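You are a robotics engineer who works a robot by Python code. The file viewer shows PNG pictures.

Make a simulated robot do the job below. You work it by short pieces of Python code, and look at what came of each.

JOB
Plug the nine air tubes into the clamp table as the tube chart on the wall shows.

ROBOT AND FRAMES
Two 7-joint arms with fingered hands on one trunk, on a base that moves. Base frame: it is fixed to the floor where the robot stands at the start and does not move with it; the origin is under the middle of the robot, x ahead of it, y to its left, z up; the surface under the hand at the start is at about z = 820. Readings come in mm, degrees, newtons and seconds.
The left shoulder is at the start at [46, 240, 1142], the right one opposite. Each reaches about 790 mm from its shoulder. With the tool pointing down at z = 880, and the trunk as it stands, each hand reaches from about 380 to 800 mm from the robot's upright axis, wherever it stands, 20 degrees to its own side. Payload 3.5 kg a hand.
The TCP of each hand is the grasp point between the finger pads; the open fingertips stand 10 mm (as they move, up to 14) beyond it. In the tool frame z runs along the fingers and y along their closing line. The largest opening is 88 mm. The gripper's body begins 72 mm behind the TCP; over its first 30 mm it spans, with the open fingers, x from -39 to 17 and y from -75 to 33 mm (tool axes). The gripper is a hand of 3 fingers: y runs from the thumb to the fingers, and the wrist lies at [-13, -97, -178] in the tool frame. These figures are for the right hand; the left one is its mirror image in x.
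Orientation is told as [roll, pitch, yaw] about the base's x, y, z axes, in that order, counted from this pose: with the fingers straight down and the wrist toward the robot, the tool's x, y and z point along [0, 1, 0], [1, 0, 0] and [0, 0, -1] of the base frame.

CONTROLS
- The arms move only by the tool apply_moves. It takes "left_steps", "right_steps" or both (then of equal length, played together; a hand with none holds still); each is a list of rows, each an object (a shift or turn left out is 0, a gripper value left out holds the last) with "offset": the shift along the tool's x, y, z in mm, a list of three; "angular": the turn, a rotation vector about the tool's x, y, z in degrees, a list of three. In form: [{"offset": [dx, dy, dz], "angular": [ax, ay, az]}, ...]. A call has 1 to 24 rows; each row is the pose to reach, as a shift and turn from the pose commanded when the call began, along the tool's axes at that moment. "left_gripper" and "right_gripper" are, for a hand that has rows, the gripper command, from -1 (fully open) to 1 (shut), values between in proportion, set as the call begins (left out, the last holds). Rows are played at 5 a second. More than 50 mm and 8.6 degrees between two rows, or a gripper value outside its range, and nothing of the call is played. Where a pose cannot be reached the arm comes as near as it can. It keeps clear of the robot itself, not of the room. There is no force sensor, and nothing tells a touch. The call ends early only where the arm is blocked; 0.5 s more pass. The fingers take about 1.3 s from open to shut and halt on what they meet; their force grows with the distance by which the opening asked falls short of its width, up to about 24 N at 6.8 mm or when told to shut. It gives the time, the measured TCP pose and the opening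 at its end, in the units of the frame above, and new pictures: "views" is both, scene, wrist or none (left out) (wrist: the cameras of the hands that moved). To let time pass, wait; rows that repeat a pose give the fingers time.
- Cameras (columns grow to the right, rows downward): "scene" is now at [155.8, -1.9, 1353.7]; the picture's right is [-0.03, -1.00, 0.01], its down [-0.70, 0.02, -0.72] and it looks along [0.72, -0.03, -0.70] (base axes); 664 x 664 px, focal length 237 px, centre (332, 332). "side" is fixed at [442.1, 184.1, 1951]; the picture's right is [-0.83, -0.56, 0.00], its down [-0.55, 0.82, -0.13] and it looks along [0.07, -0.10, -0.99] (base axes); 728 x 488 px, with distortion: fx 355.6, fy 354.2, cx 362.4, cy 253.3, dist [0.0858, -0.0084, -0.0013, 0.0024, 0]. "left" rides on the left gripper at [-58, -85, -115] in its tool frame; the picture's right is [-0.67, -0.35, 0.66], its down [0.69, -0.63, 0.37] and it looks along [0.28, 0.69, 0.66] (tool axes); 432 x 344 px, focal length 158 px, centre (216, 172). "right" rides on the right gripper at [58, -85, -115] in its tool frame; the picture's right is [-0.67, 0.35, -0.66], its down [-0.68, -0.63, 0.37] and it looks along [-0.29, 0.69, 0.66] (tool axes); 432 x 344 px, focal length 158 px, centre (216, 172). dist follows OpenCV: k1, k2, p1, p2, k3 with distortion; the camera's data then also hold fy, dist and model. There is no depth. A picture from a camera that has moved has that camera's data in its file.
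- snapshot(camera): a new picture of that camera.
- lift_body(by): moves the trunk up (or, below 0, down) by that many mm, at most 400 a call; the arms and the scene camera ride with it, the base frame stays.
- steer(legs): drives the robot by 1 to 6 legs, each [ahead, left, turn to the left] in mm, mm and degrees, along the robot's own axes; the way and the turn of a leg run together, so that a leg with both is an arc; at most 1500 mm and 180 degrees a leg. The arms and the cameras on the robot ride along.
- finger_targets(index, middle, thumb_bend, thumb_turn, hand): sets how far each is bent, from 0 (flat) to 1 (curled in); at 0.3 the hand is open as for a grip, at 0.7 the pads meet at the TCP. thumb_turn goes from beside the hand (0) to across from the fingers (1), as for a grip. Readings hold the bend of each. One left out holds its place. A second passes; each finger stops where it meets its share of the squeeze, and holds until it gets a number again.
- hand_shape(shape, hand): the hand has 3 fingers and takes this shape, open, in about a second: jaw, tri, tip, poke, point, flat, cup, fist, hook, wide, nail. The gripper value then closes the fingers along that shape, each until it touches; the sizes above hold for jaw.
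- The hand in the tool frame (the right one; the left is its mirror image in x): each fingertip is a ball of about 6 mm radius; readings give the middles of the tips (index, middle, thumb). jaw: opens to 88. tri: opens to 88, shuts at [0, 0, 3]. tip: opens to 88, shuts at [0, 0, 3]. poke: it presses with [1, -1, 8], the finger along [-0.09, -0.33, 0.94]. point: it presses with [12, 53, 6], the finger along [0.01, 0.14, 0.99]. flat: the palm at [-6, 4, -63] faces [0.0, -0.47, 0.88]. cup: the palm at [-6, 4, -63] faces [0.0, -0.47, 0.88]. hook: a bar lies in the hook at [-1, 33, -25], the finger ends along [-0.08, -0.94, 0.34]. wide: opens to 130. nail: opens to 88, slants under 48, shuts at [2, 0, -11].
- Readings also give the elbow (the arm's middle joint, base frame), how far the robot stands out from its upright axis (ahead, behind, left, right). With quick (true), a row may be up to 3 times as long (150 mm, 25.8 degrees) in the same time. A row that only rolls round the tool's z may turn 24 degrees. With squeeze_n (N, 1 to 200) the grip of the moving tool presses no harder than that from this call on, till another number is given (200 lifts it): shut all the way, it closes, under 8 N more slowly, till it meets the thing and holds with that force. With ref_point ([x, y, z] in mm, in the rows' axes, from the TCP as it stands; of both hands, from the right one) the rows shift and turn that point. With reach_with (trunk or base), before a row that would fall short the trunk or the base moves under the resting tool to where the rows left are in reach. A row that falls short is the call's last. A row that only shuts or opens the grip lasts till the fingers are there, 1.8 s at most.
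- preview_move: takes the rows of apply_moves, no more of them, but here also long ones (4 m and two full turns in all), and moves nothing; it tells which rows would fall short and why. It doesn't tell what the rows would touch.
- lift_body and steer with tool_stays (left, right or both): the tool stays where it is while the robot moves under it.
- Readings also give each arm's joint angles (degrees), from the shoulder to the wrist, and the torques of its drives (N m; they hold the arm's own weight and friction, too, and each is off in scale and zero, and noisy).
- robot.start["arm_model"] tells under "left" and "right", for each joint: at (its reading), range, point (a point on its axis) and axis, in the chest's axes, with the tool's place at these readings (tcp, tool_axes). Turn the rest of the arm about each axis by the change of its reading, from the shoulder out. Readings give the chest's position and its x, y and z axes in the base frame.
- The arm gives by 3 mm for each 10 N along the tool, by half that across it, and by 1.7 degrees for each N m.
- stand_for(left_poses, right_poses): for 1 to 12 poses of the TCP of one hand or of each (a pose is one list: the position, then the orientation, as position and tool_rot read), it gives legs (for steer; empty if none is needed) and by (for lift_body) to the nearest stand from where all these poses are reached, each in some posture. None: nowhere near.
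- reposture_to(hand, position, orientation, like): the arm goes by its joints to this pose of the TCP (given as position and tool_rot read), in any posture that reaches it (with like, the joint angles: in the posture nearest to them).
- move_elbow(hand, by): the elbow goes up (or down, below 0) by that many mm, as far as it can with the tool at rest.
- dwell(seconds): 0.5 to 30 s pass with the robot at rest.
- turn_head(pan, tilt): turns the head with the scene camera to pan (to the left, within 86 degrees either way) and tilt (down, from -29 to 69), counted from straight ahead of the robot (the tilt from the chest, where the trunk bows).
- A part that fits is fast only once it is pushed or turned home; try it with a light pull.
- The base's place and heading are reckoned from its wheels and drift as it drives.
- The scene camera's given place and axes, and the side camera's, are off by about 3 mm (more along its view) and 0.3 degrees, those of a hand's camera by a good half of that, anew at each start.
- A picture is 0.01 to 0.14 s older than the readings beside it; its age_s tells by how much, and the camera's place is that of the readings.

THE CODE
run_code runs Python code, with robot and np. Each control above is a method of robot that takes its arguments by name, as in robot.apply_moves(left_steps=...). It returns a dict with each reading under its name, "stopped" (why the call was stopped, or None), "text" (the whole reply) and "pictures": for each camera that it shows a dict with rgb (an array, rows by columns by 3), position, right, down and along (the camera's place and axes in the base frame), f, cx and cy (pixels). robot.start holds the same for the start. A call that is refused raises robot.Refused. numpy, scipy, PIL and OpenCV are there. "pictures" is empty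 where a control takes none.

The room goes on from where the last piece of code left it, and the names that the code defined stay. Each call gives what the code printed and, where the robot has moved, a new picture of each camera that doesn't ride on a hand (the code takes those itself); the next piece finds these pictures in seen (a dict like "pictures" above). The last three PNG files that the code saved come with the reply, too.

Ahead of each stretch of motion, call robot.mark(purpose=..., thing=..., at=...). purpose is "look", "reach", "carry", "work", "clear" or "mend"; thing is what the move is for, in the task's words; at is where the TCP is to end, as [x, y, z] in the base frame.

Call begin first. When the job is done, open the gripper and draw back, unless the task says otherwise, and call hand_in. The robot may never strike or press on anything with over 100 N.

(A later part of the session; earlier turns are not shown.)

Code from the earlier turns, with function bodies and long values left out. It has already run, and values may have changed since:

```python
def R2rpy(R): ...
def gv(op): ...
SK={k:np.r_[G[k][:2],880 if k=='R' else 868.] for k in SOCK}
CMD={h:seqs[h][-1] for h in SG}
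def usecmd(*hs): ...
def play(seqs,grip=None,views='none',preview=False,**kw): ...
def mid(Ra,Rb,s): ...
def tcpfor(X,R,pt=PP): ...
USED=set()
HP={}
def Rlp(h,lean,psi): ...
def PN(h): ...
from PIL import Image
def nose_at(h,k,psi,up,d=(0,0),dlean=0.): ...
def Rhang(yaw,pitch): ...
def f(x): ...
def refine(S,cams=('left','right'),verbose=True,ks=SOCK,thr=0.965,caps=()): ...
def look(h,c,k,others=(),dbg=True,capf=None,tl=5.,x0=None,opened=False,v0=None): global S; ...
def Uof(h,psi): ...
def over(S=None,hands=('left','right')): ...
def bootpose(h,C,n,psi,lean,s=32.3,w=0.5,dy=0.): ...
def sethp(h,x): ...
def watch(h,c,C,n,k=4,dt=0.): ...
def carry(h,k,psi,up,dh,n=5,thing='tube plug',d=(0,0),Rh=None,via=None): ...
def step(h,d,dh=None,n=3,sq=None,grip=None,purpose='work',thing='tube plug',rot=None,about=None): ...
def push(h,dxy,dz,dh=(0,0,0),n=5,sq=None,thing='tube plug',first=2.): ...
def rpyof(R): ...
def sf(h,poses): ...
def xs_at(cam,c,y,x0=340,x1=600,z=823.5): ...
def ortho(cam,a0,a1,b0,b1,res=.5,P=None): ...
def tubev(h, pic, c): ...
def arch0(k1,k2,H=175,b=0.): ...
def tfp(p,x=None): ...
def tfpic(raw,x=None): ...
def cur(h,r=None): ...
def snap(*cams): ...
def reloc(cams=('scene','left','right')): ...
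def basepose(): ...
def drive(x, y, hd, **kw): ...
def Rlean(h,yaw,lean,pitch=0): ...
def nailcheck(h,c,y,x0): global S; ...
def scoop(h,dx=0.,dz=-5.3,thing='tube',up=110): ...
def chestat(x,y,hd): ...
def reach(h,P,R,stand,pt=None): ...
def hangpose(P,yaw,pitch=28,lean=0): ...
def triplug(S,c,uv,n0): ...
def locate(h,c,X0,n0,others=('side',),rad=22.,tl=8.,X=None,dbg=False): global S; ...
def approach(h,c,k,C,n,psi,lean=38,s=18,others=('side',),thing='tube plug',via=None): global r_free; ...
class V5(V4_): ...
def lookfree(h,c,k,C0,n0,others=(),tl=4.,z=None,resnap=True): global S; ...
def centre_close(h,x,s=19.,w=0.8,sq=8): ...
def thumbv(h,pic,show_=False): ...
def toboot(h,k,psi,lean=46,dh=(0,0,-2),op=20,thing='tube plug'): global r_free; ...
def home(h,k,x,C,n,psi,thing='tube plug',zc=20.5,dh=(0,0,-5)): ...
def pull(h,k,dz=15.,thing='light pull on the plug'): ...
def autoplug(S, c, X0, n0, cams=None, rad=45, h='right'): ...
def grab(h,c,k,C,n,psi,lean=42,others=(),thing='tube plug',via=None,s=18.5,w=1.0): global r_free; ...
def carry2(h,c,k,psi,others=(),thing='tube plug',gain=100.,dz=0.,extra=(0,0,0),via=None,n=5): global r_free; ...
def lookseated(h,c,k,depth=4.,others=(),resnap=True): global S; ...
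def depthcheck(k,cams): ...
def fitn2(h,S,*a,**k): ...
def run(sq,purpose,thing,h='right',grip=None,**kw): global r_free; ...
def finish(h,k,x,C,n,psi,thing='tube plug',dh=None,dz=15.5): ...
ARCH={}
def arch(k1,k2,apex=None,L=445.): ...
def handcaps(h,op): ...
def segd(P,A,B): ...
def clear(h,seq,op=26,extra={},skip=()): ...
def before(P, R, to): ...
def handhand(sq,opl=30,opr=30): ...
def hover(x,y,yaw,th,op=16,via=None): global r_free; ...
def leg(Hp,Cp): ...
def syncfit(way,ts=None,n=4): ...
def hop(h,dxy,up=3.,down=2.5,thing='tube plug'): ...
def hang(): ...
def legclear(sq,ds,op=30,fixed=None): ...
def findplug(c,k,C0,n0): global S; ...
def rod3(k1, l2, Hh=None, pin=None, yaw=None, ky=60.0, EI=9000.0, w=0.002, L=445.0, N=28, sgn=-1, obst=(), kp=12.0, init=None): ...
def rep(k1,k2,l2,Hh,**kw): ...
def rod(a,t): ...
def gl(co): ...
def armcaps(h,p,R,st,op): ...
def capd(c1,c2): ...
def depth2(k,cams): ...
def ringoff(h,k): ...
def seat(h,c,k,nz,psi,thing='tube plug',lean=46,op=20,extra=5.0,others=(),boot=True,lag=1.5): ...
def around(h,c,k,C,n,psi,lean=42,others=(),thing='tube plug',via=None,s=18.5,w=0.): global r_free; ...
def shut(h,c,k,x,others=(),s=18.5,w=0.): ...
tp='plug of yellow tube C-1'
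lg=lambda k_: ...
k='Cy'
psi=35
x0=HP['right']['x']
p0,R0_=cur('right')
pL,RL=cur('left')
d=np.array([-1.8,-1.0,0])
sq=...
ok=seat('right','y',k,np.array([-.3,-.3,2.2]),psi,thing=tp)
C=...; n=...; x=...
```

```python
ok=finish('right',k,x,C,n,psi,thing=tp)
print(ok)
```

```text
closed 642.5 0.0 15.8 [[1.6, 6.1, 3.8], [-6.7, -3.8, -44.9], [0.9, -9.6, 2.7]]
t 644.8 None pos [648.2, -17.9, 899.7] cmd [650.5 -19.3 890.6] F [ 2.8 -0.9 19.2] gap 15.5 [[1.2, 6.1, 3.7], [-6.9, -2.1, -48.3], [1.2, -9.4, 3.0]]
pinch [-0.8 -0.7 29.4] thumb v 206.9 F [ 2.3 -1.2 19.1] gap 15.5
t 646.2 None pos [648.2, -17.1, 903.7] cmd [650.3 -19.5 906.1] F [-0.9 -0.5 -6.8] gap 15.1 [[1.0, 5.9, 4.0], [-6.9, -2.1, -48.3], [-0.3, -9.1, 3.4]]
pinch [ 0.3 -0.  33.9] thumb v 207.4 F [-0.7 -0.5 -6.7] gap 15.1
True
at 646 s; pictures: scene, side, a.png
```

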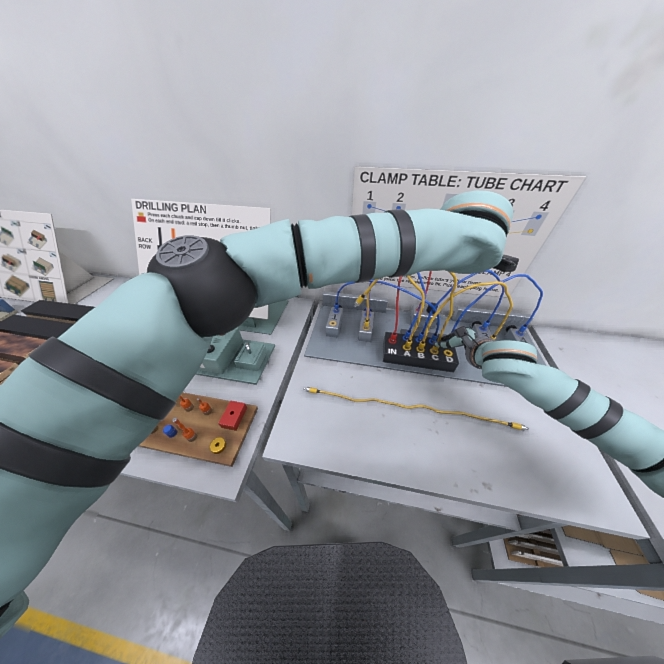

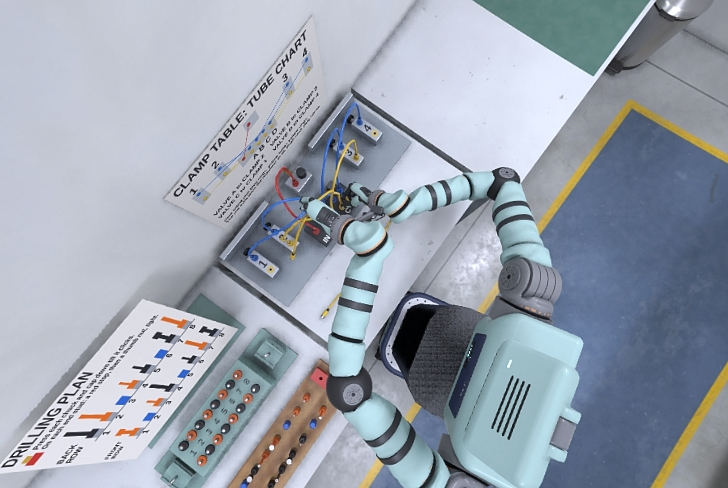

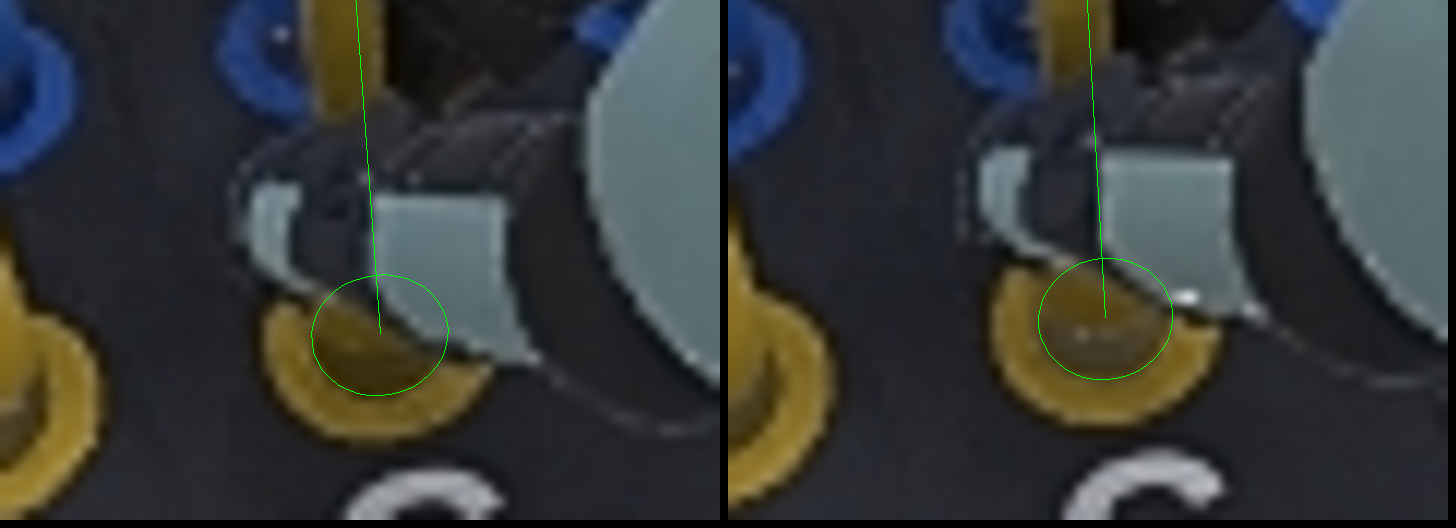

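```python
USED.add('Cy')
S=snap('scene','side','left','right');refine(S,['left','right','scene'],verbose=False)
Hn=hang();print('hanger',Hn.round(1))
Cf,nf=autoplug(S,'y',Hn+[-10,115,-124],[-0.03,.45,-.89],cams=['scene','left','side'],rad=35)
if Cf is not None: print('free plug from hanger',(Cf-Hn).round(1))
for l2 in (158,162,166):
    a=rod3('Cy',l2,Hn,yaw=4,kp=3000,ky=3000);print(l2,(a['C']-Hn).round(1),a['n'].round(2))
for Hh in ([686,185,1033],[684,190,1030],[684,194,1027],[680,194,1027]):
    a,b=rep('Cy','1y',162,Hh,yaw=-20,kp=3000,ky=3000)
print(b['P'][::2].round(0).tolist())
```

```text
hanger [ 652.8   79.5 1141. ]
tri [ 654.3  196.4 1012. ] [2.2 2.3 1.8] ['scene', 'left', 'side']
centre [ 655.23  195.03 1014.54] dir [ 0.02  0.45 -0.89] nose [655.73 207.36 989.86] sd [0.05 0.06 0.07 0.13 0.15] rms 0.056 ['scene', 'left', 'side']
free plug from hanger [   2.4  115.5 -126.5]
158 [  -8.3  117.8 -119. ] [-0.   0.5 -0.9]
162 [  -8.4  118.1 -123.6] [-0.   0.4 -0.9]
166 [  -8.4  118.3 -128.3] [-0.   0.4 -0.9]
Cy > 1y l2 162 H [ 686.  185. 1033.] free: plug-socket [ 7. 28. 42.] n [0.15, 0.41] | pinned tilt [4. 7.] Fp [-0.1 -0.3 -0.3] FH [-0.1 -0.6  1. ]
Cy > 1y l2 162 H [ 684.  190. 1030.] free: plug-socket [ 5. 32. 39.] n [0.15, 0.41] | pinned tilt [3. 2.] Fp [-0.2 -0.6  0.6] FH [-0.  -0.2  0.2]
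Cy > 1y l2 162 H [ 684.  194. 1027.] free: plug-socket [ 5. 36. 36.] n [0.15, 0.41] | pinned tilt [ 2. -2.] Fp [-0.3 -0.7  1.2] FH [ 0.1  0.1 -0.4]
Cy > 1y l2 162 H [ 680.  194. 1027.] free: plug-socket [ 1. 36. 36.] n [0.15, 0.41] | pinned tilt [ 4. -2.] Fp [-0.3 -0.7  1.1] FH [ 0.1  0.  -0.3]
[[652.0, -16.0, 905.0], [651.0, -13.0, 936.0], [650.0, -1.0, 965.0], [650.0, 18.0, 990.0], [650.0, 43.0, 1009.0], [653.0, 72.0, 1020.0], [656.0, 103.0, 1026.0], [662.0, 134.0, 1028.0], [670.0, 164.0, 1027.0], [680.0, 194.0, 1027.0], [691.0, 223.0, 1020.0], [701.0, 247.0, 1001.0], [709.0, 263.0, 974.0], [714.0, 270.0, 943.0], [717.0, 271.0, 910.0]]
at 646 s; pictures: a.png
```

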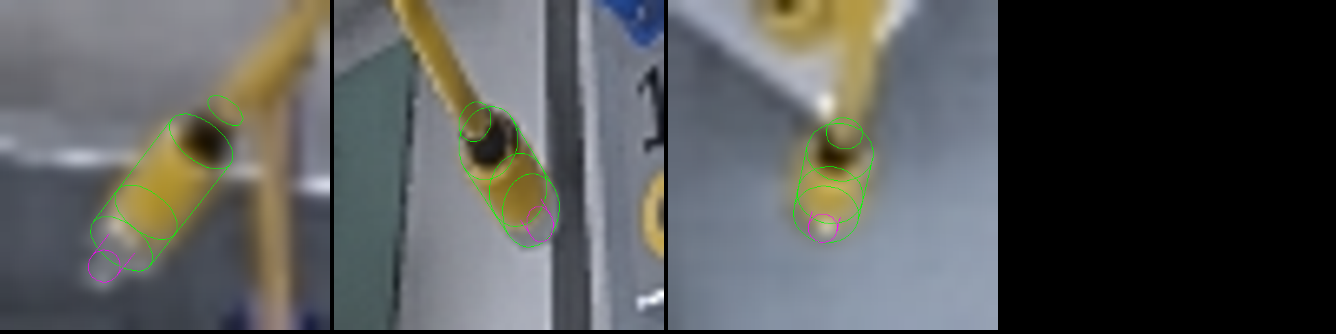

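```python
usecmd('left','right')
ob=[(np.array([641.,56,1010]),np.array([1.,0,0]),25.,.05)]
for Hh,yaw,pt in (([682,191,1031],-20,17),([676,192,1031],-22,17),([672,193,1031],-25,17),([672,193,1031],-25,24),([668,195,1031],-28,20)):
    a,b=rep('Cy','1y',163,Hh,yaw=yaw,kp=3000,ky=3000,obst=ob)
    pl=hangpose(Hh,yaw,pt);cp=handcaps('left',6)
    print('   left clr',{k_:round(min(segd(P,pl[0]+pl[1]@A,pl[0]+pl[1]@B).min()-r_-3 for A,B,r_ in cp)) for k_,P in ARCH.items() if k_ in('Ay','Cb','Ab')},reach('left',Hh,Rhang(yaw,pt),(32,171,10),pt=PN('left')))
    cl,_,el=armcaps('left',*pl,(32,171,10),6)
    for ps,ln in((60,46),(52,46),(68,46)):
        R=Rlp('right',ln,ps);p=tcpfor(SK['1y']+[0,0,39],R);cr,e,er=armcaps('right',p,R,(32,171,10),26)
        print('      psi',ps,'e',round(e,1),'hand-hand',capd(cl,cr),'tube C',round(min(segd(b['P'][:-8],A,B).min()-r_-3 for A,B,r_ in cr)),{k_:round(min(segd(P,A,B).min()-r_-3 for A,B,r_ in cr)) for k_,P in ARCH.items() if k_ in('Ay','Cb','R')})
```

```text
Cy > 1y l2 163 H [ 682.  191. 1031.] free: plug-socket [ 3. 34. 39.] n [0.14, 0.4] | pinned tilt [4. 2.] Fp [-0.2 -0.5  0.6] FH [0.3 0.1 0.3]
   left clr {'Ab': 61, 'Ay': 5, 'Cb': 20} (0.0, 554, 26)
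      psi 60 e 0.0 hand-hand (26, 8, 8) tube C 32 {'R': 108, 'Ay': 41, 'Cb': 42}
      psi 52 e 0.0 hand-hand (18, 8, 8) tube C 31 {'R': 101, 'Ay': 34, 'Cb': 39}
      psi 68 e 0.0 hand-hand (36, 8, 8) tube C 33 {'R': 117, 'Ay': 43, 'Cb': 44}
Cy > 1y l2 163 H [ 676.  192. 1031.] free: plug-socket [ 1. 33. 39.] n [0.16, 0.4] | pinned tilt [5. 2.] Fp [-0.2 -0.5  0.5] FH [0.2 0.  0.5]
   left clr {'Ab': 67, 'Ay': 8, 'Cb': 25} (0.0, 549, 28)
      psi 60 e 0.0 hand-hand (22, 8, 8) tube C 31 {'R': 108, 'Ay': 41, 'Cb': 42}
      psi 52 e 0.0 hand-hand (15, 8, 8) tube C 29 {'R': 101, 'Ay': 34, 'Cb': 39}
      psi 68 e 0.0 hand-hand (32, 8, 8) tube C 32 {'R': 117, 'Ay': 43, 'Cb': 44}
Cy > 1y l2 163 H [ 672.  193. 1031.] free: plug-socket [ 3. 32. 39.] n [0.18, 0.39] | pinned tilt [6. 3.] Fp [-0.2 -0.5  0.4] FH [0.1 0.  0.5]
   left clr {'Ab': 71, 'Ay': 11, 'Cb': 30} (0.0, 546, 29)
      psi 60 e 0.0 hand-hand (20, 8, 8) tube C 30 {'R': 108, 'Ay': 41, 'Cb': 42}
      psi 52 e 0.0 hand-hand (14, 8, 8) tube C 28 {'R': 101, 'Ay': 34, 'Cb': 39}
      psi 68 e 0.0 hand-hand (29, 8, 8) tube C 31 {'R': 117, 'Ay': 43, 'Cb': 44}
Cy > 1y l2 163 H [ 672.  193. 1031.] free: plug-socket [ 3. 32. 39.] n [0.18, 0.39] | pinned tilt [6. 3.] Fp [-0.2 -0.5  0.4] FH [0.1 0.  0.5]
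   left clr {'Ab': 75, 'Ay': 12, 'Cb': 31} (0.0, 532, 32)
      psi 60 e 0.0 hand-hand (5, 8, 8) tube C 30 {'R': 108, 'Ay': 41, 'Cb': 42}
      psi 52 e 0.0 hand-hand (-2, 8, 8) tube C 28 {'R': 101, 'Ay': 34, 'Cb': 39}
      psi 68 e 0.0 hand-hand (15, 8, 8) tube C 31 {'R': 117, 'Ay': 43, 'Cb': 44}
Cy > 1y l2 163 H [ 668.  195. 1031.] free: plug-socket [ 5. 30. 39.] n [0.2, 0.38] | pinned tilt [6. 3.] Fp [-0.2 -0.5  0.4] FH [-0.   0.2  0.7]
   left clr {'Ab': 77, 'Ay': 15, 'Cb': 35} (0.0, 538, 31)
      psi 60 e 0.0 hand-hand (11, 8, 8) tube C 29 {'R': 108, 'Ay': 41, 'Cb': 42}
      psi 52 e 0.0 hand-hand (6, 8, 8) tube C 27 {'R': 101, 'Ay': 34, 'Cb': 39}
      psi 68 e 0.0 hand-hand (19, 8, 8) tube C 31 {'R': 117, 'Ay': 43, 'Cb': 44}
at 646 s; pictures: none, as the robot has not moved
```

```python
usecmd('left','right')
k='1y';psi=60
H=np.array([677,192,1033.]);C0=SK[k]+[7,32,41];n0=np.array([.2,.4,-.89]);n0/=np.linalg.norm(n0)
pR,RR=cur('right');pL,RL=cur('left');U=Uof('right',35)
pg,Rg,W=bootpose('right',C0,n0,psi,44,s=18,w=36);print(pg,W,R2rpy(Rg),reach('right',pg,Rg,(32,171,10),pt=np.zeros(3)))
way={'left':[(pL,RL),hangpose((652,125,1112),-4,25),hangpose((660,172,1066),-14,19),hangpose(H+[-3,-2,4],-20,15.5),hangpose(H,-21,15)],
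     'right':[(pR-24*U+[0,0,7],RR),(np.array([598,-15,925.]),mid(RR,Rg,.15)),(np.array([600,130,930.]),mid(RR,Rg,.5)),(np.array([655,258,915.]),mid(RR,Rg,.9)),(pg,Rg)]}
ts=[0,.1,.27,.52,.8,1]
sq=syncfit(way,ts,15);sq={h:[cur(h)]*1+sq[h] for h in sq};print(len(sq['left']))
print(play(sq,preview=True)['text'][:300])
ex={'yC':np.vstack([lg('Cy'),b['P'][:16]]),'yC0':np.vstack([lg('Cy'),leg(Hn,SK['Cy']+[0,0,62])])}
clear('left',sq['left'],6);clear('right',sq['right'],30,extra=ex);handhand(sq,4,30)
def lowest(h,p,R,op=30): return min((round(float(min((p+R@A)[2],(p+R@B)[2])-r_)),j) for j,(A,B,r_) in enumerate(handcaps(h,op)))
for i in range(len(sq['left'])): print(i,(sq['left'][i][0]+sq['left'][i][1]@PN('left')).round(0),sq['right'][i][0].round(0),lowest('right',*sq['right'][i]))
for j,(A,B,r_) in enumerate(handcaps('right',30)): print(j,(pg+Rg@A).round(0),(pg+Rg@B).round(0),r_)
```

```text
[693.6 286.3 898.5] [0.9 0.4 0.4] [ 68.   15.5 -60. ] (0.0, 474, 6)
17
every row is in reach
left fingertips at the last pose, as now bent (base frame): [[680.0, 192.0, 1033.0], [668.0, 210.0, 1069.0], [668.0, 199.0, 1031.0]]
right fingertips at the last pose, as now bent (base frame): [[696.0, 286.0, 897.0], [649.0, 263.0, 911.0], [688.0, 298.0, 901.0]]
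left clearance (mm,row,part) {'R': (65.3, 4.3, 2), 'Ab': (61.2, 5.3, 2), 'Ay': (6.8, 5.7, 2), 'Bb': (130.3, 0.3, 0), 'Cb': (24.5, 17, 3), 'Db': (185.6, 0.3, 0), 'By': (111.9, 0.3, 0)}
right clearance (mm,row,part) {'R': (48.1, 8.7, 2), 'Ab': (64.7, 7.7, 2), 'Ay': (24.3, 8, 3), 'Bb': (40.3, 0.3, 2), 'Cb': (11.8, 0.3, 2), 'Db': (4.3, 0.3, 4), 'By': (23.0, 0.3, 0), 'yC': (10.5, 1.3, 0), 'yC0': (10.5, 1.3, 0)}
hand-hand (41.8, 11, 8, 9)
0 [ 651.   76. 1141.] [650. -20. 906.] (897, 0)
1 [ 651.   76. 1141.] [645. -31. 909.] (900, 0)
2 [ 651.   76. 1141.] [635. -39. 914.] (905, 0)
3 [ 651.   92. 1133.] [617. -33. 919.] (911, 0)
4 [ 652.  117. 1117.] [600. -21. 924.] (916, 0)
5 [ 653.  134. 1104.] [598.  -1. 926.] (919, 0)
6 [ 654.  149. 1091.] [598.  37. 928.] (921, 0)
7 [ 657.  162. 1078.] [599.  84. 929.] (922, 2)
8 [ 660.  171. 1067.] [600. 127. 930.] (923, 2)
9 [ 663.  178. 1058.] [605. 163. 929.] (921, 2)
10 [ 667.  183. 1049.] [619. 199. 926.] (917, 2)
11 [ 671.  187. 1042.] [635. 231. 921.] (912, 2)
12 [ 674.  190. 1038.] [652. 254. 916.] (907, 2)
13 [ 675.  191. 1035.] [665. 268. 911.] (902, 2)
14 [ 676.  192. 1034.] [678. 280. 906.] (896, 2)
15 [ 677.  192. 1033.] [688. 285. 901.] (891, 2)
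16 [ 677.  192. 1033.] [694. 286. 898.] (888, 2)
0 [686. 305. 903.] [666. 302. 913.] 6.6
1 [666. 302. 913.] [641. 291. 927.] 10.0
2 [707. 270. 894.] [700. 255. 900.] 6.0
3 [700. 255. 900.] [687. 236. 910.] 8.0
4 [687. 236. 910.] [651. 226. 927.] 11.0
5 [653. 261. 910.] [670. 238. 900.] 8.0
6 [670. 238. 900.] [641. 225. 912.] 11.0
7 [629. 233. 917.] [602. 280. 932.] 25.0
8 [564. 270. 949.] [507. 270. 977.] 45.0
9 [ 592.  292. 1014.] [ 566.  290. 1013.] 22.0
at 646 s; pictures: scene, side
```

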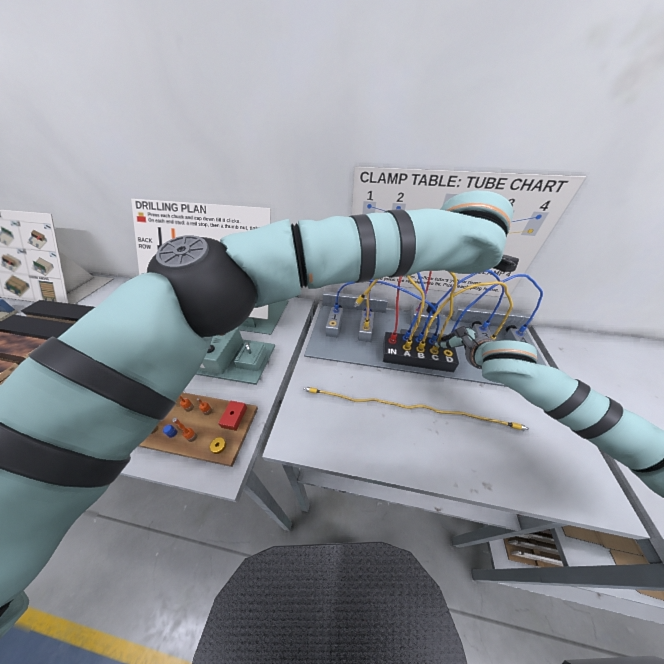

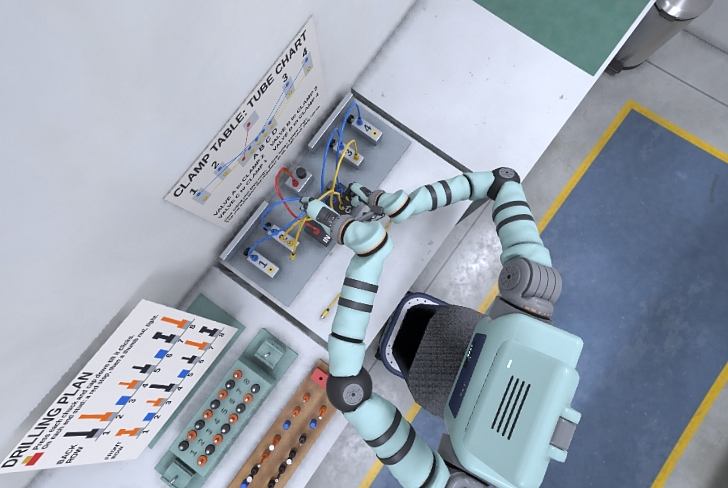

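```python
usecmd('left','right')
way['left'][1]=hangpose((647,125,1112),-4,25);way['left'][2]=hangpose((657,172,1066),-14,19)
sq=syncfit(way,ts,16);sq={h:[cur(h)]*1+sq[h] for h in sq}
r=run(sq,'reach',tp,h='right',grip={'right':gv(30)})
C,n=findplug('y',k,C0,n0)
if C is not None: C,n=findplug('y',k,C,n)
S=over(S)
```

```text
t 651.1 stopped None chest [55.0, 174.4, 1142.9]
left [678.7, 196.9, 1022.6] [-0.2, -15.1, -20.8] open 0.2 tips [[-3.7, 4.9, -10.1], [7.9, -2.2, -48.6], [-2.3, -8.3, -11.4]] elb [365.0, 479.4, 1170.9] q [98.8, 27.3, -74.3, 73.4, 71.8, -57.9, 64.6]
right [688.6, 290.3, 900.4] [67.8, 15.6, -59.5] open 29.5 tips [[0.1, 20.9, 3.6], [-6.8, -3.7, -40.1], [-0.3, -20.9, 2.9]] elb [327.8, 49.8, 919.1] q [48.8, -3.6, -27.0, 74.4, -10.1, -84.7, 171.9]
left gap 13.3
tri [724.2 302.  899.2] [2.7 1.7 2.  0.9] ['scene', 'side', 'left', 'right']
centre [724.06 299.53 902.64] dir [ 0.2  0.4 -0.9] nose [729.61 310.51 877.93] sd [0.06 0.03 0.06 0.07 0.12] rms 0.054 ['scene', 'side', 'left', 'right']
plug - socket [ 4.4 29.7 33.9] from hanger [  47.7  103.4 -130.5]
w,y,s,lean,yaw [30.4  7.  24.4 44.3  0.5]
tri [724.5 302.3 898.4] [1.9 1.4 1.7 0.7] ['scene', 'side', 'left', 'right']
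centre [724.02 299.54 902.68] dir [ 0.2   0.4  -0.89] nose [729.63 310.5  877.97] sd [0.06 0.03 0.06 0.07 0.12] rms 0.054 ['scene', 'side', 'left', 'right']
plug - socket [ 4.3 29.7 33.9] from hanger [  47.7  103.4 -130.5]
w,y,s,lean,yaw [30.4  7.  24.4 44.4  0.6]
at 651 s; pictures: scene, side, a.png, b.png
```

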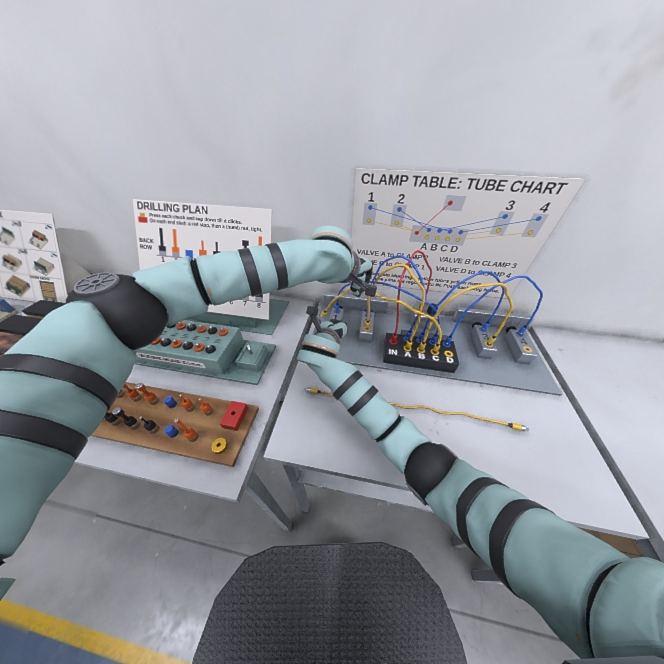

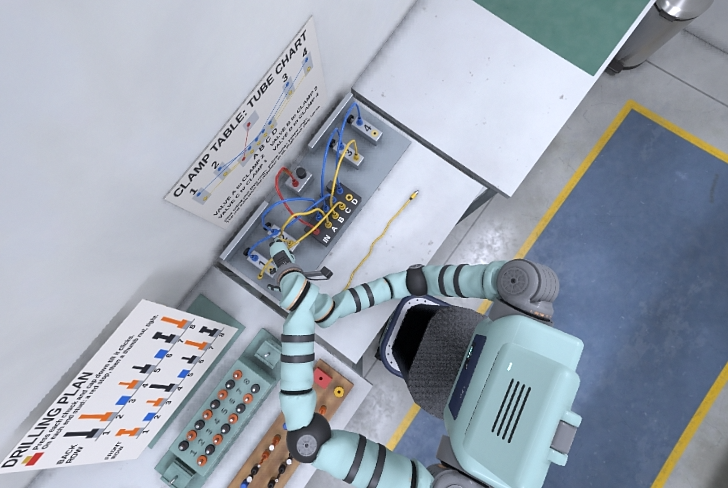

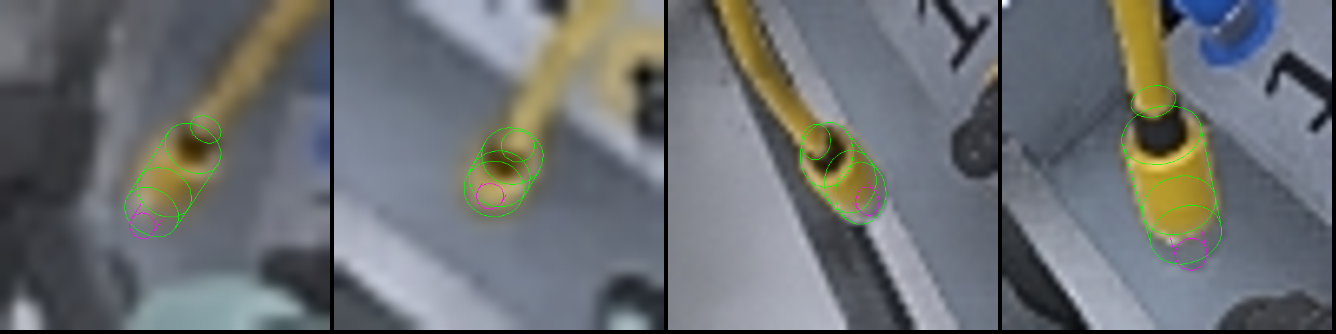

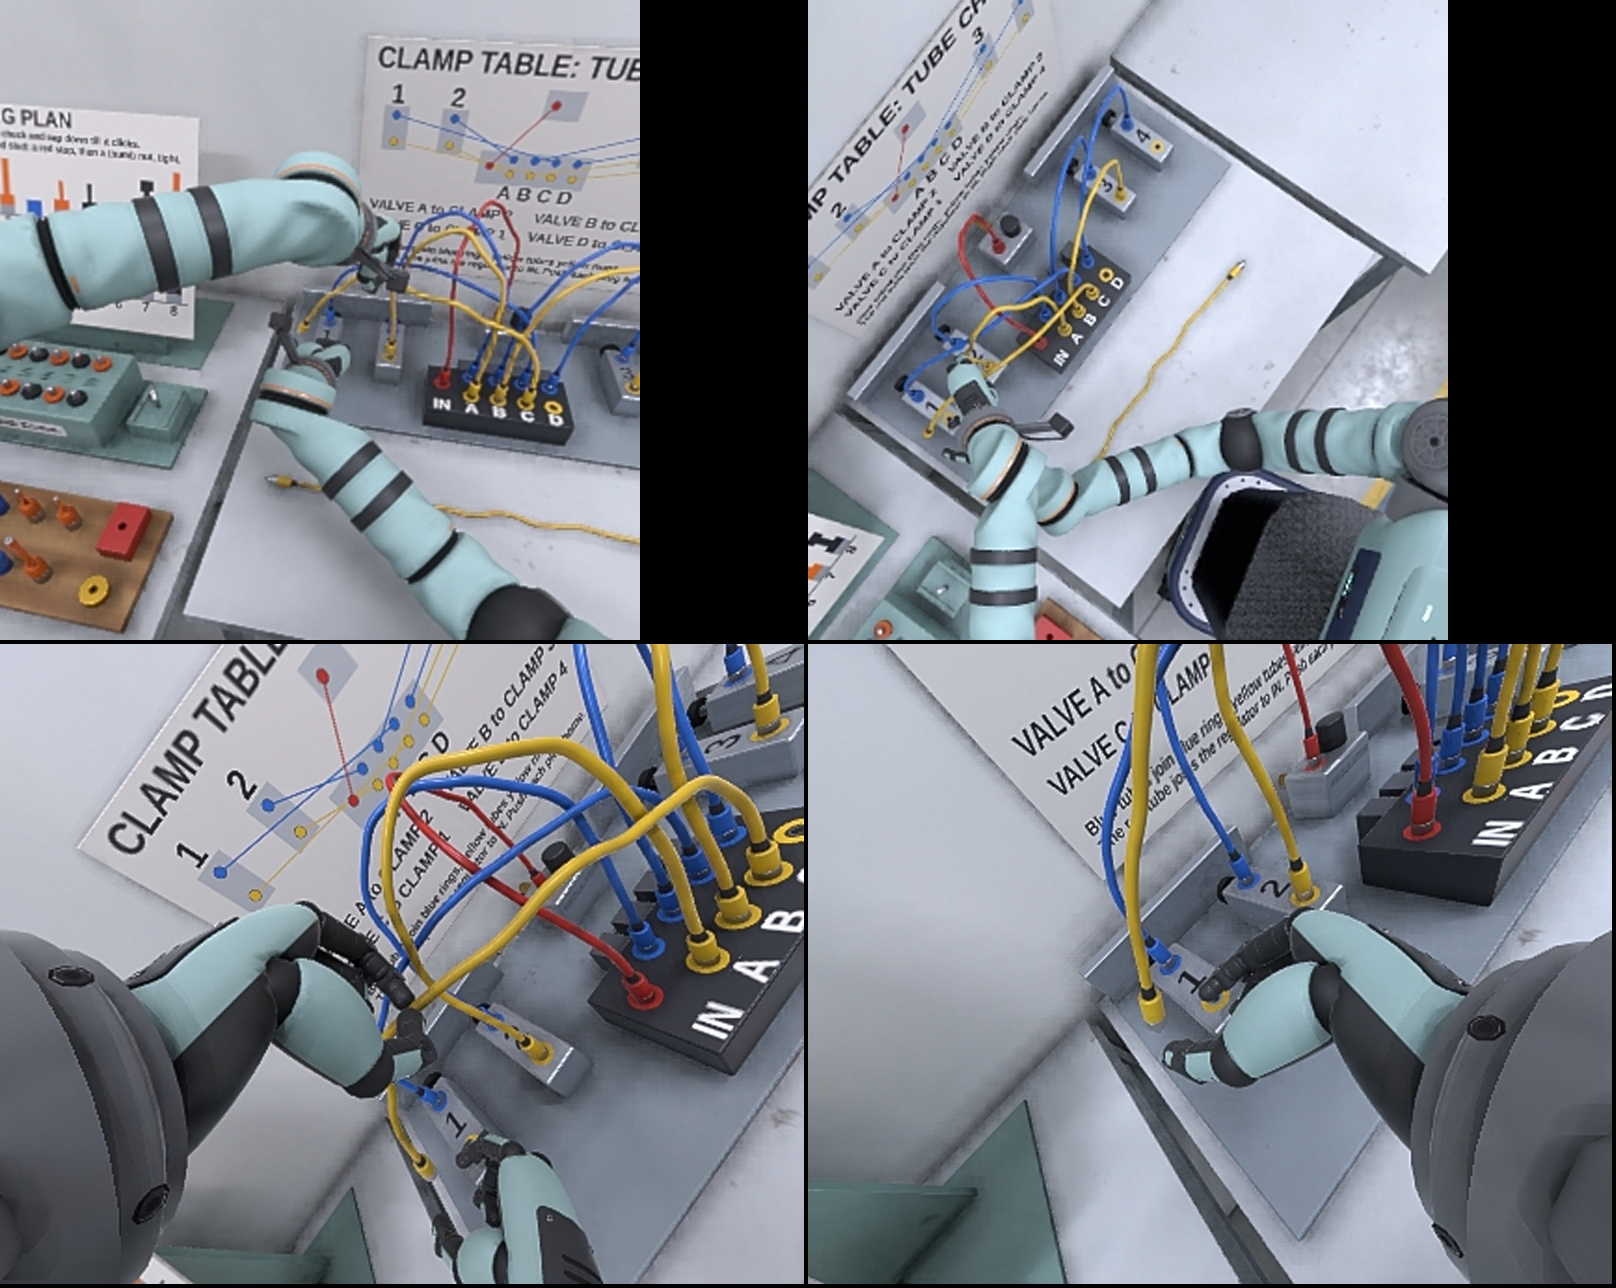

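```python
p,R,W=bootpose('right',C,n,psi,44,s=18.5,w=0.);print(reach('right',p,R,(32,171,10),pt=np.zeros(3)),lowest('right',p,R))
C2,n2,x=around('right','y',k,C,n,psi,lean=44,others=('left',),thing=tp,w=0.)
```

```text
(0.0, 497, 7) (895, 2)
elbow [342.5, 65.1, 942.3]
centre [725.03 298.43 902.61] dir [ 0.21  0.38 -0.9 ] nose [730.92 308.95 877.78] sd [0.04 0.03 0.04 0.09 0.13] rms 0.058 ['right', 'left']
nose-socket [11.22 39.15  9.03] top [ 3.41 25.21 41.96] pinch [ 4.42 29.21 34.58] track [ 0.34 -0.06 -0.42]
w,y,s,lean,yaw [ 0.3  1.1 17.9 44.   1.4]
at 652 s; pictures: scene, side, a.png
```

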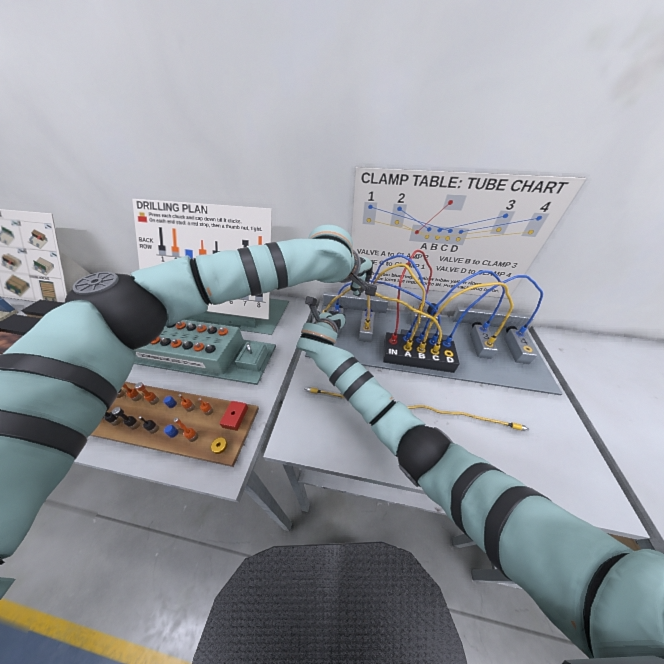

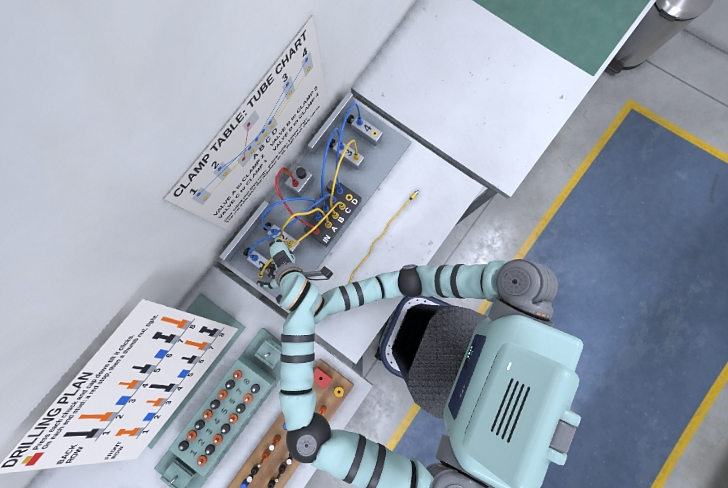

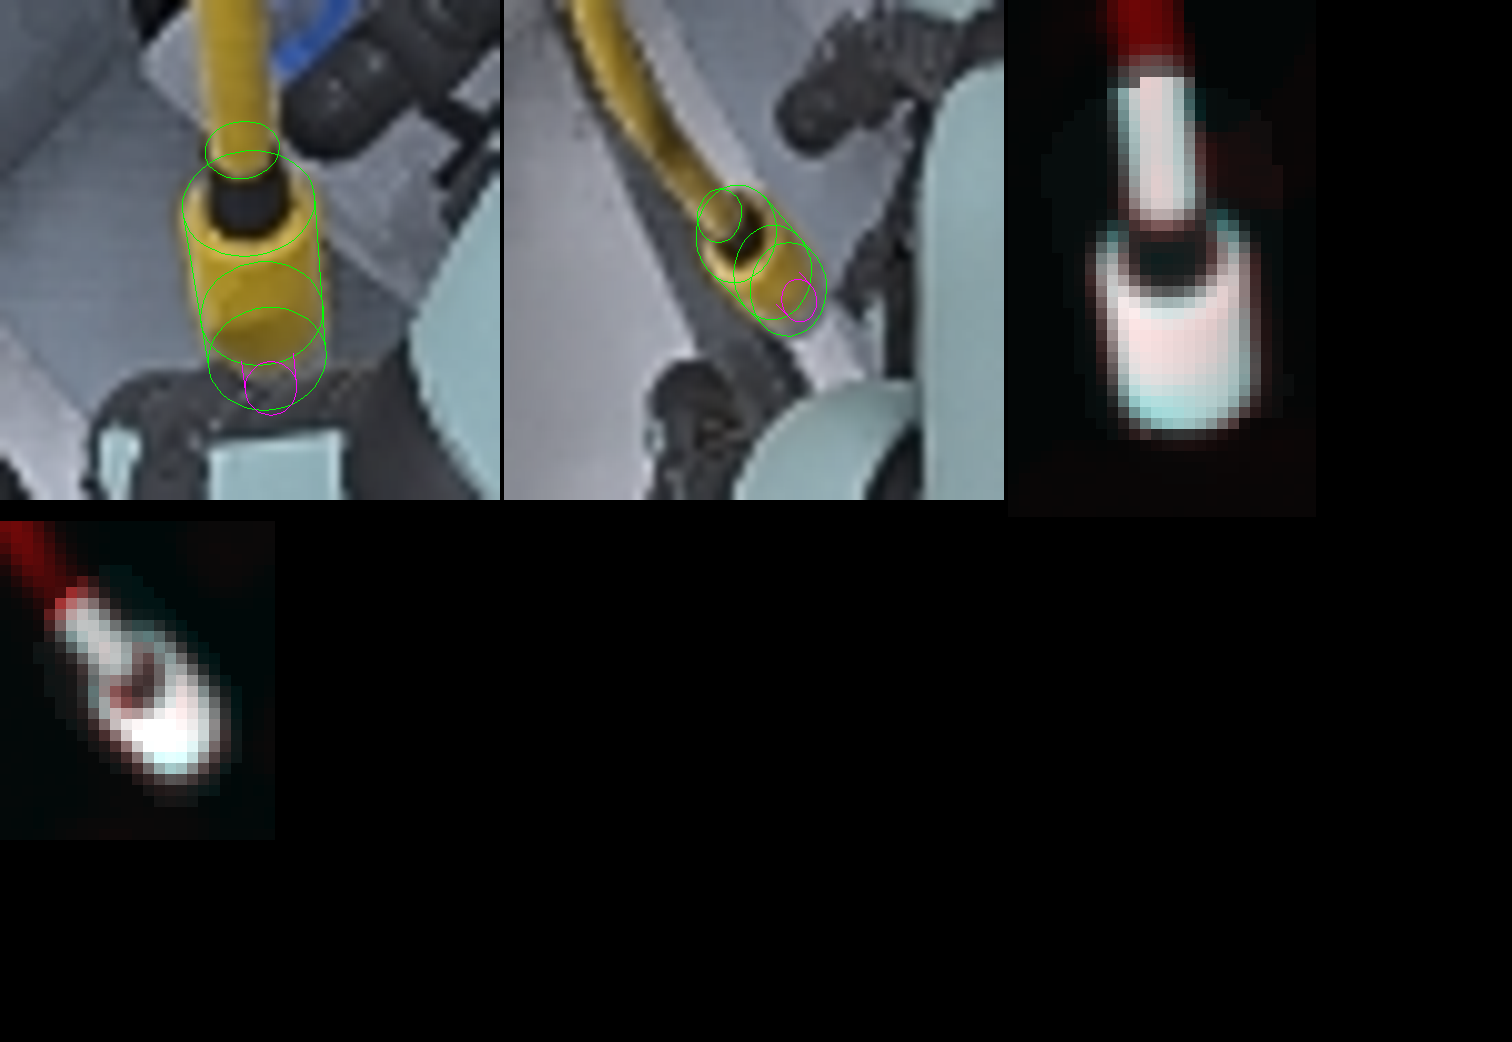

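```python
nz=shut('right','y',k,x,others=('left',))
print(hang())
for l2,Hh in ((166,[676,196,1033]),(166,[676,198,1038]),(166,[676,201,1036]),(166,[676,198,1033])):
    a,b=rep('Cy','1y',l2,Hh,yaw=-21,kp=3000,ky=3000,obst=ob)
```

```text
closed 654.6 9.5 19.8 [[1.3, 10.3, 2.9], [-6.6, -3.0, -47.7], [0.6, -9.4, 1.6]]
right rings [] chart 5 e [ 0.36  0.54  0.83  0.04 -0.02 -0.05] rms 0.03
left rings [] chart 11 e [-1.13  0.91  0.48 -0.05 -0.01 -0.15] rms 0.05
track [ 1.01 -1.09 -0.36] rot err [ 0.29 -0.02 -0.07] thumb v 210.24
right w,y,s,lean,yaw [-2.25  0.43 17.66 42.28 -0.2 ] sd [0.05 0.04 0.08 0.15 0.15] rms 0.064 ['left'] | nose [728.67 306.71 877.64] tilt [10.12 22.51]
nose - socket [ 8.96 36.92  8.89] top [ 2.5  22.54 41.92]
[ 676.5  196.1 1033.3]
Cy > 1y l2 166 H [ 676.  196. 1033.] free: plug-socket [-1. 38. 38.] n [0.15, 0.39] | pinned tilt [ 5. -1.] Fp [-0.2 -0.6  0.8] FH [0.3 0.7 0.5]
Cy > 1y l2 166 H [ 676.  198. 1038.] free: plug-socket [-1. 40. 42.] n [0.15, 0.39] | pinned tilt [6. 1.] Fp [-0.1 -0.4 -0.1] FH [0.3 1.  1.6]
Cy > 1y l2 166 H [ 676.  201. 1036.] free: plug-socket [-1. 43. 40.] n [0.15, 0.39] | pinned tilt [ 5. -2.] Fp [-0.2 -0.5  0.4] FH [0.4 1.4 1.2]
Cy > 1y l2 166 H [ 676.  198. 1033.] free: plug-socket [-1. 40. 37.] n [0.15, 0.39] | pinned tilt [ 5. -3.] Fp [-0.2 -0.6  0.9] FH [0.4 0.9 0.5]
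at 655 s; pictures: scene, side, a.png
```

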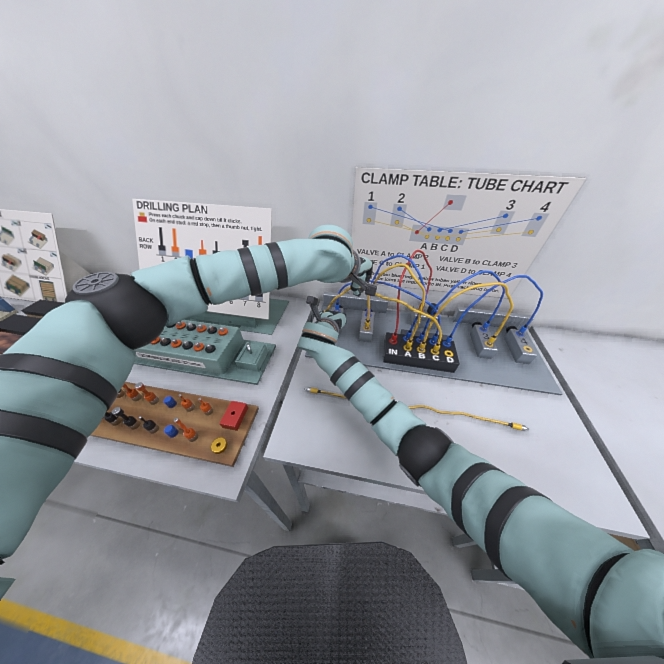

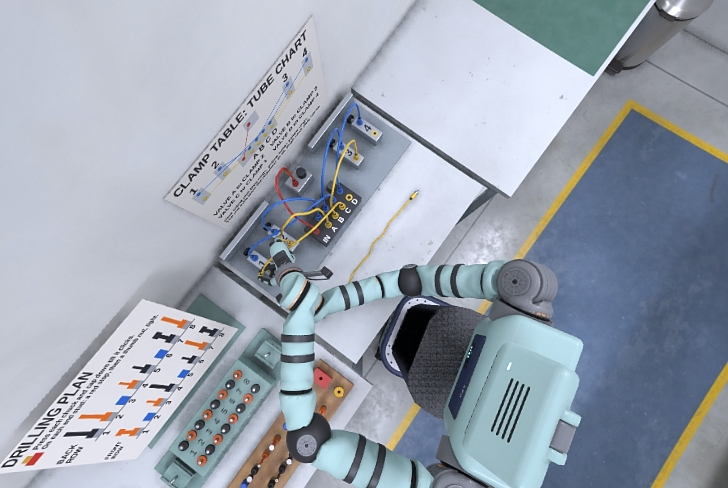

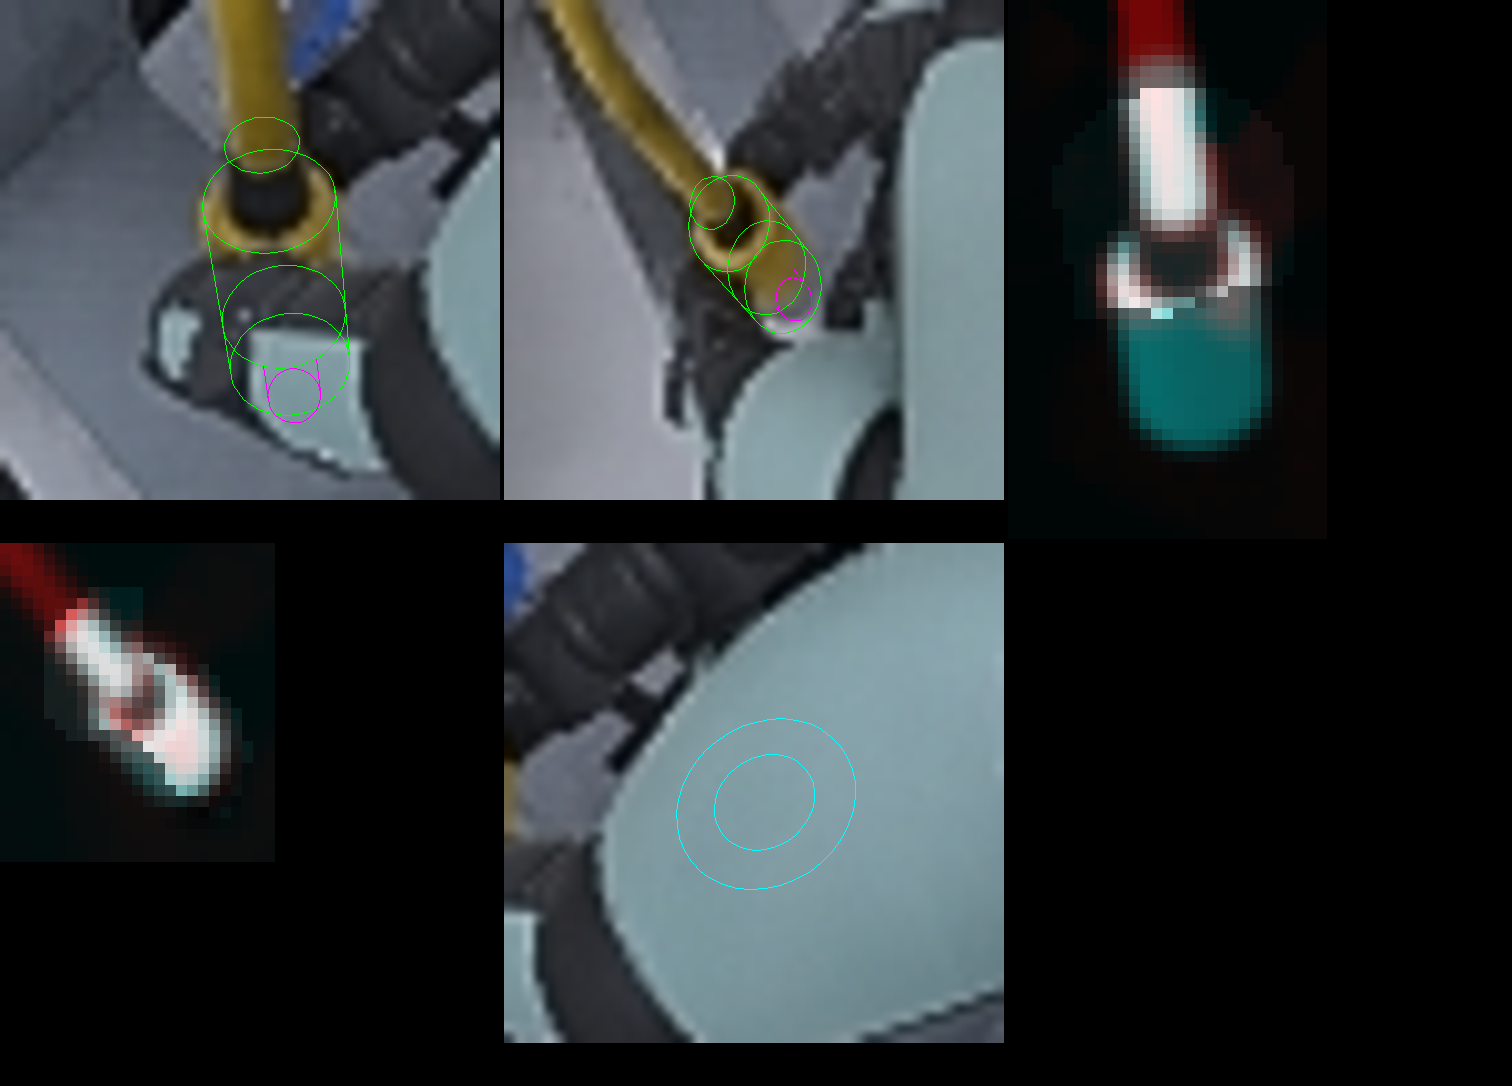

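```python
p1,R1=nose_at('right',k,psi,3.);cr,e,er=armcaps('right',p1,R1,(32,171,10),20);cl,_,el=armcaps('left',CMD['left'][0]+[0,4,8],CMD['left'][1],(32,171,10),6);print(e,capd(cl,cr))
r=carry('right',k,psi,3.,np.array([0.,4.,8.]),thing=tp,n=7);r_free=r
nz=look('right','y',k,others=('left',),x0=HP['right']['x'],tl=8.)
ringoff('right',k)
```

```text
3.7110477840291636e-13 (49, 0, 7)
t 656.5 stopped None chest [54.8, 174.7, 1142.9]
left [678.6, 200.4, 1031.0] [-0.2, -15.1, -20.8] open 0.2 tips [[-3.7, 4.9, -10.1], [7.9, -2.2, -48.6], [-2.3, -8.3, -11.4]] elb [363.1, 482.5, 1178.0] q [99.4, 28.2, -73.8, 74.1, 73.1, -58.6, 64.1]
right [718.0, 269.1, 901.0] [48.1, -0.1, -59.9] open 9.5 tips [[1.3, 10.3, 2.9], [-7.6, -2.0, -48.8], [0.6, -9.4, 1.6]] elb [368.2, 59.2, 964.6] q [60.3, -1.2, -27.3, 63.2, 2.2, -97.6, 157.6]
gap 19.8
right rings ['4y'] chart 12 e [ 0.43  0.62  0.33 -0.02  0.   -0.02] rms 0.04
left rings [] chart 13 e [-0.82  0.99  0.09 -0.    0.02 -0.05] rms 0.02
track [ 1.09 -1.4   0.23] rot err [ 0.2  -0.25 -0.28] thumb v 210.25
right w,y,s,lean,yaw [-2.29  0.28 17.56 45.31 -2.79] sd [0.05 0.04 0.08 0.14 0.11] rms 0.065 ['left'] | nose [720.95 270.99 872.21] tilt [1.58 3.96]
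nose - socket [1.25 1.19 3.47] top [ 0.24 -1.34 39.96]
ring 1y [None, ([-0.15, -1.0], np.float64(0.996)), ([-0.2, -0.94], np.float64(0.993))]
at 657 s; pictures: scene, side, a.png
```

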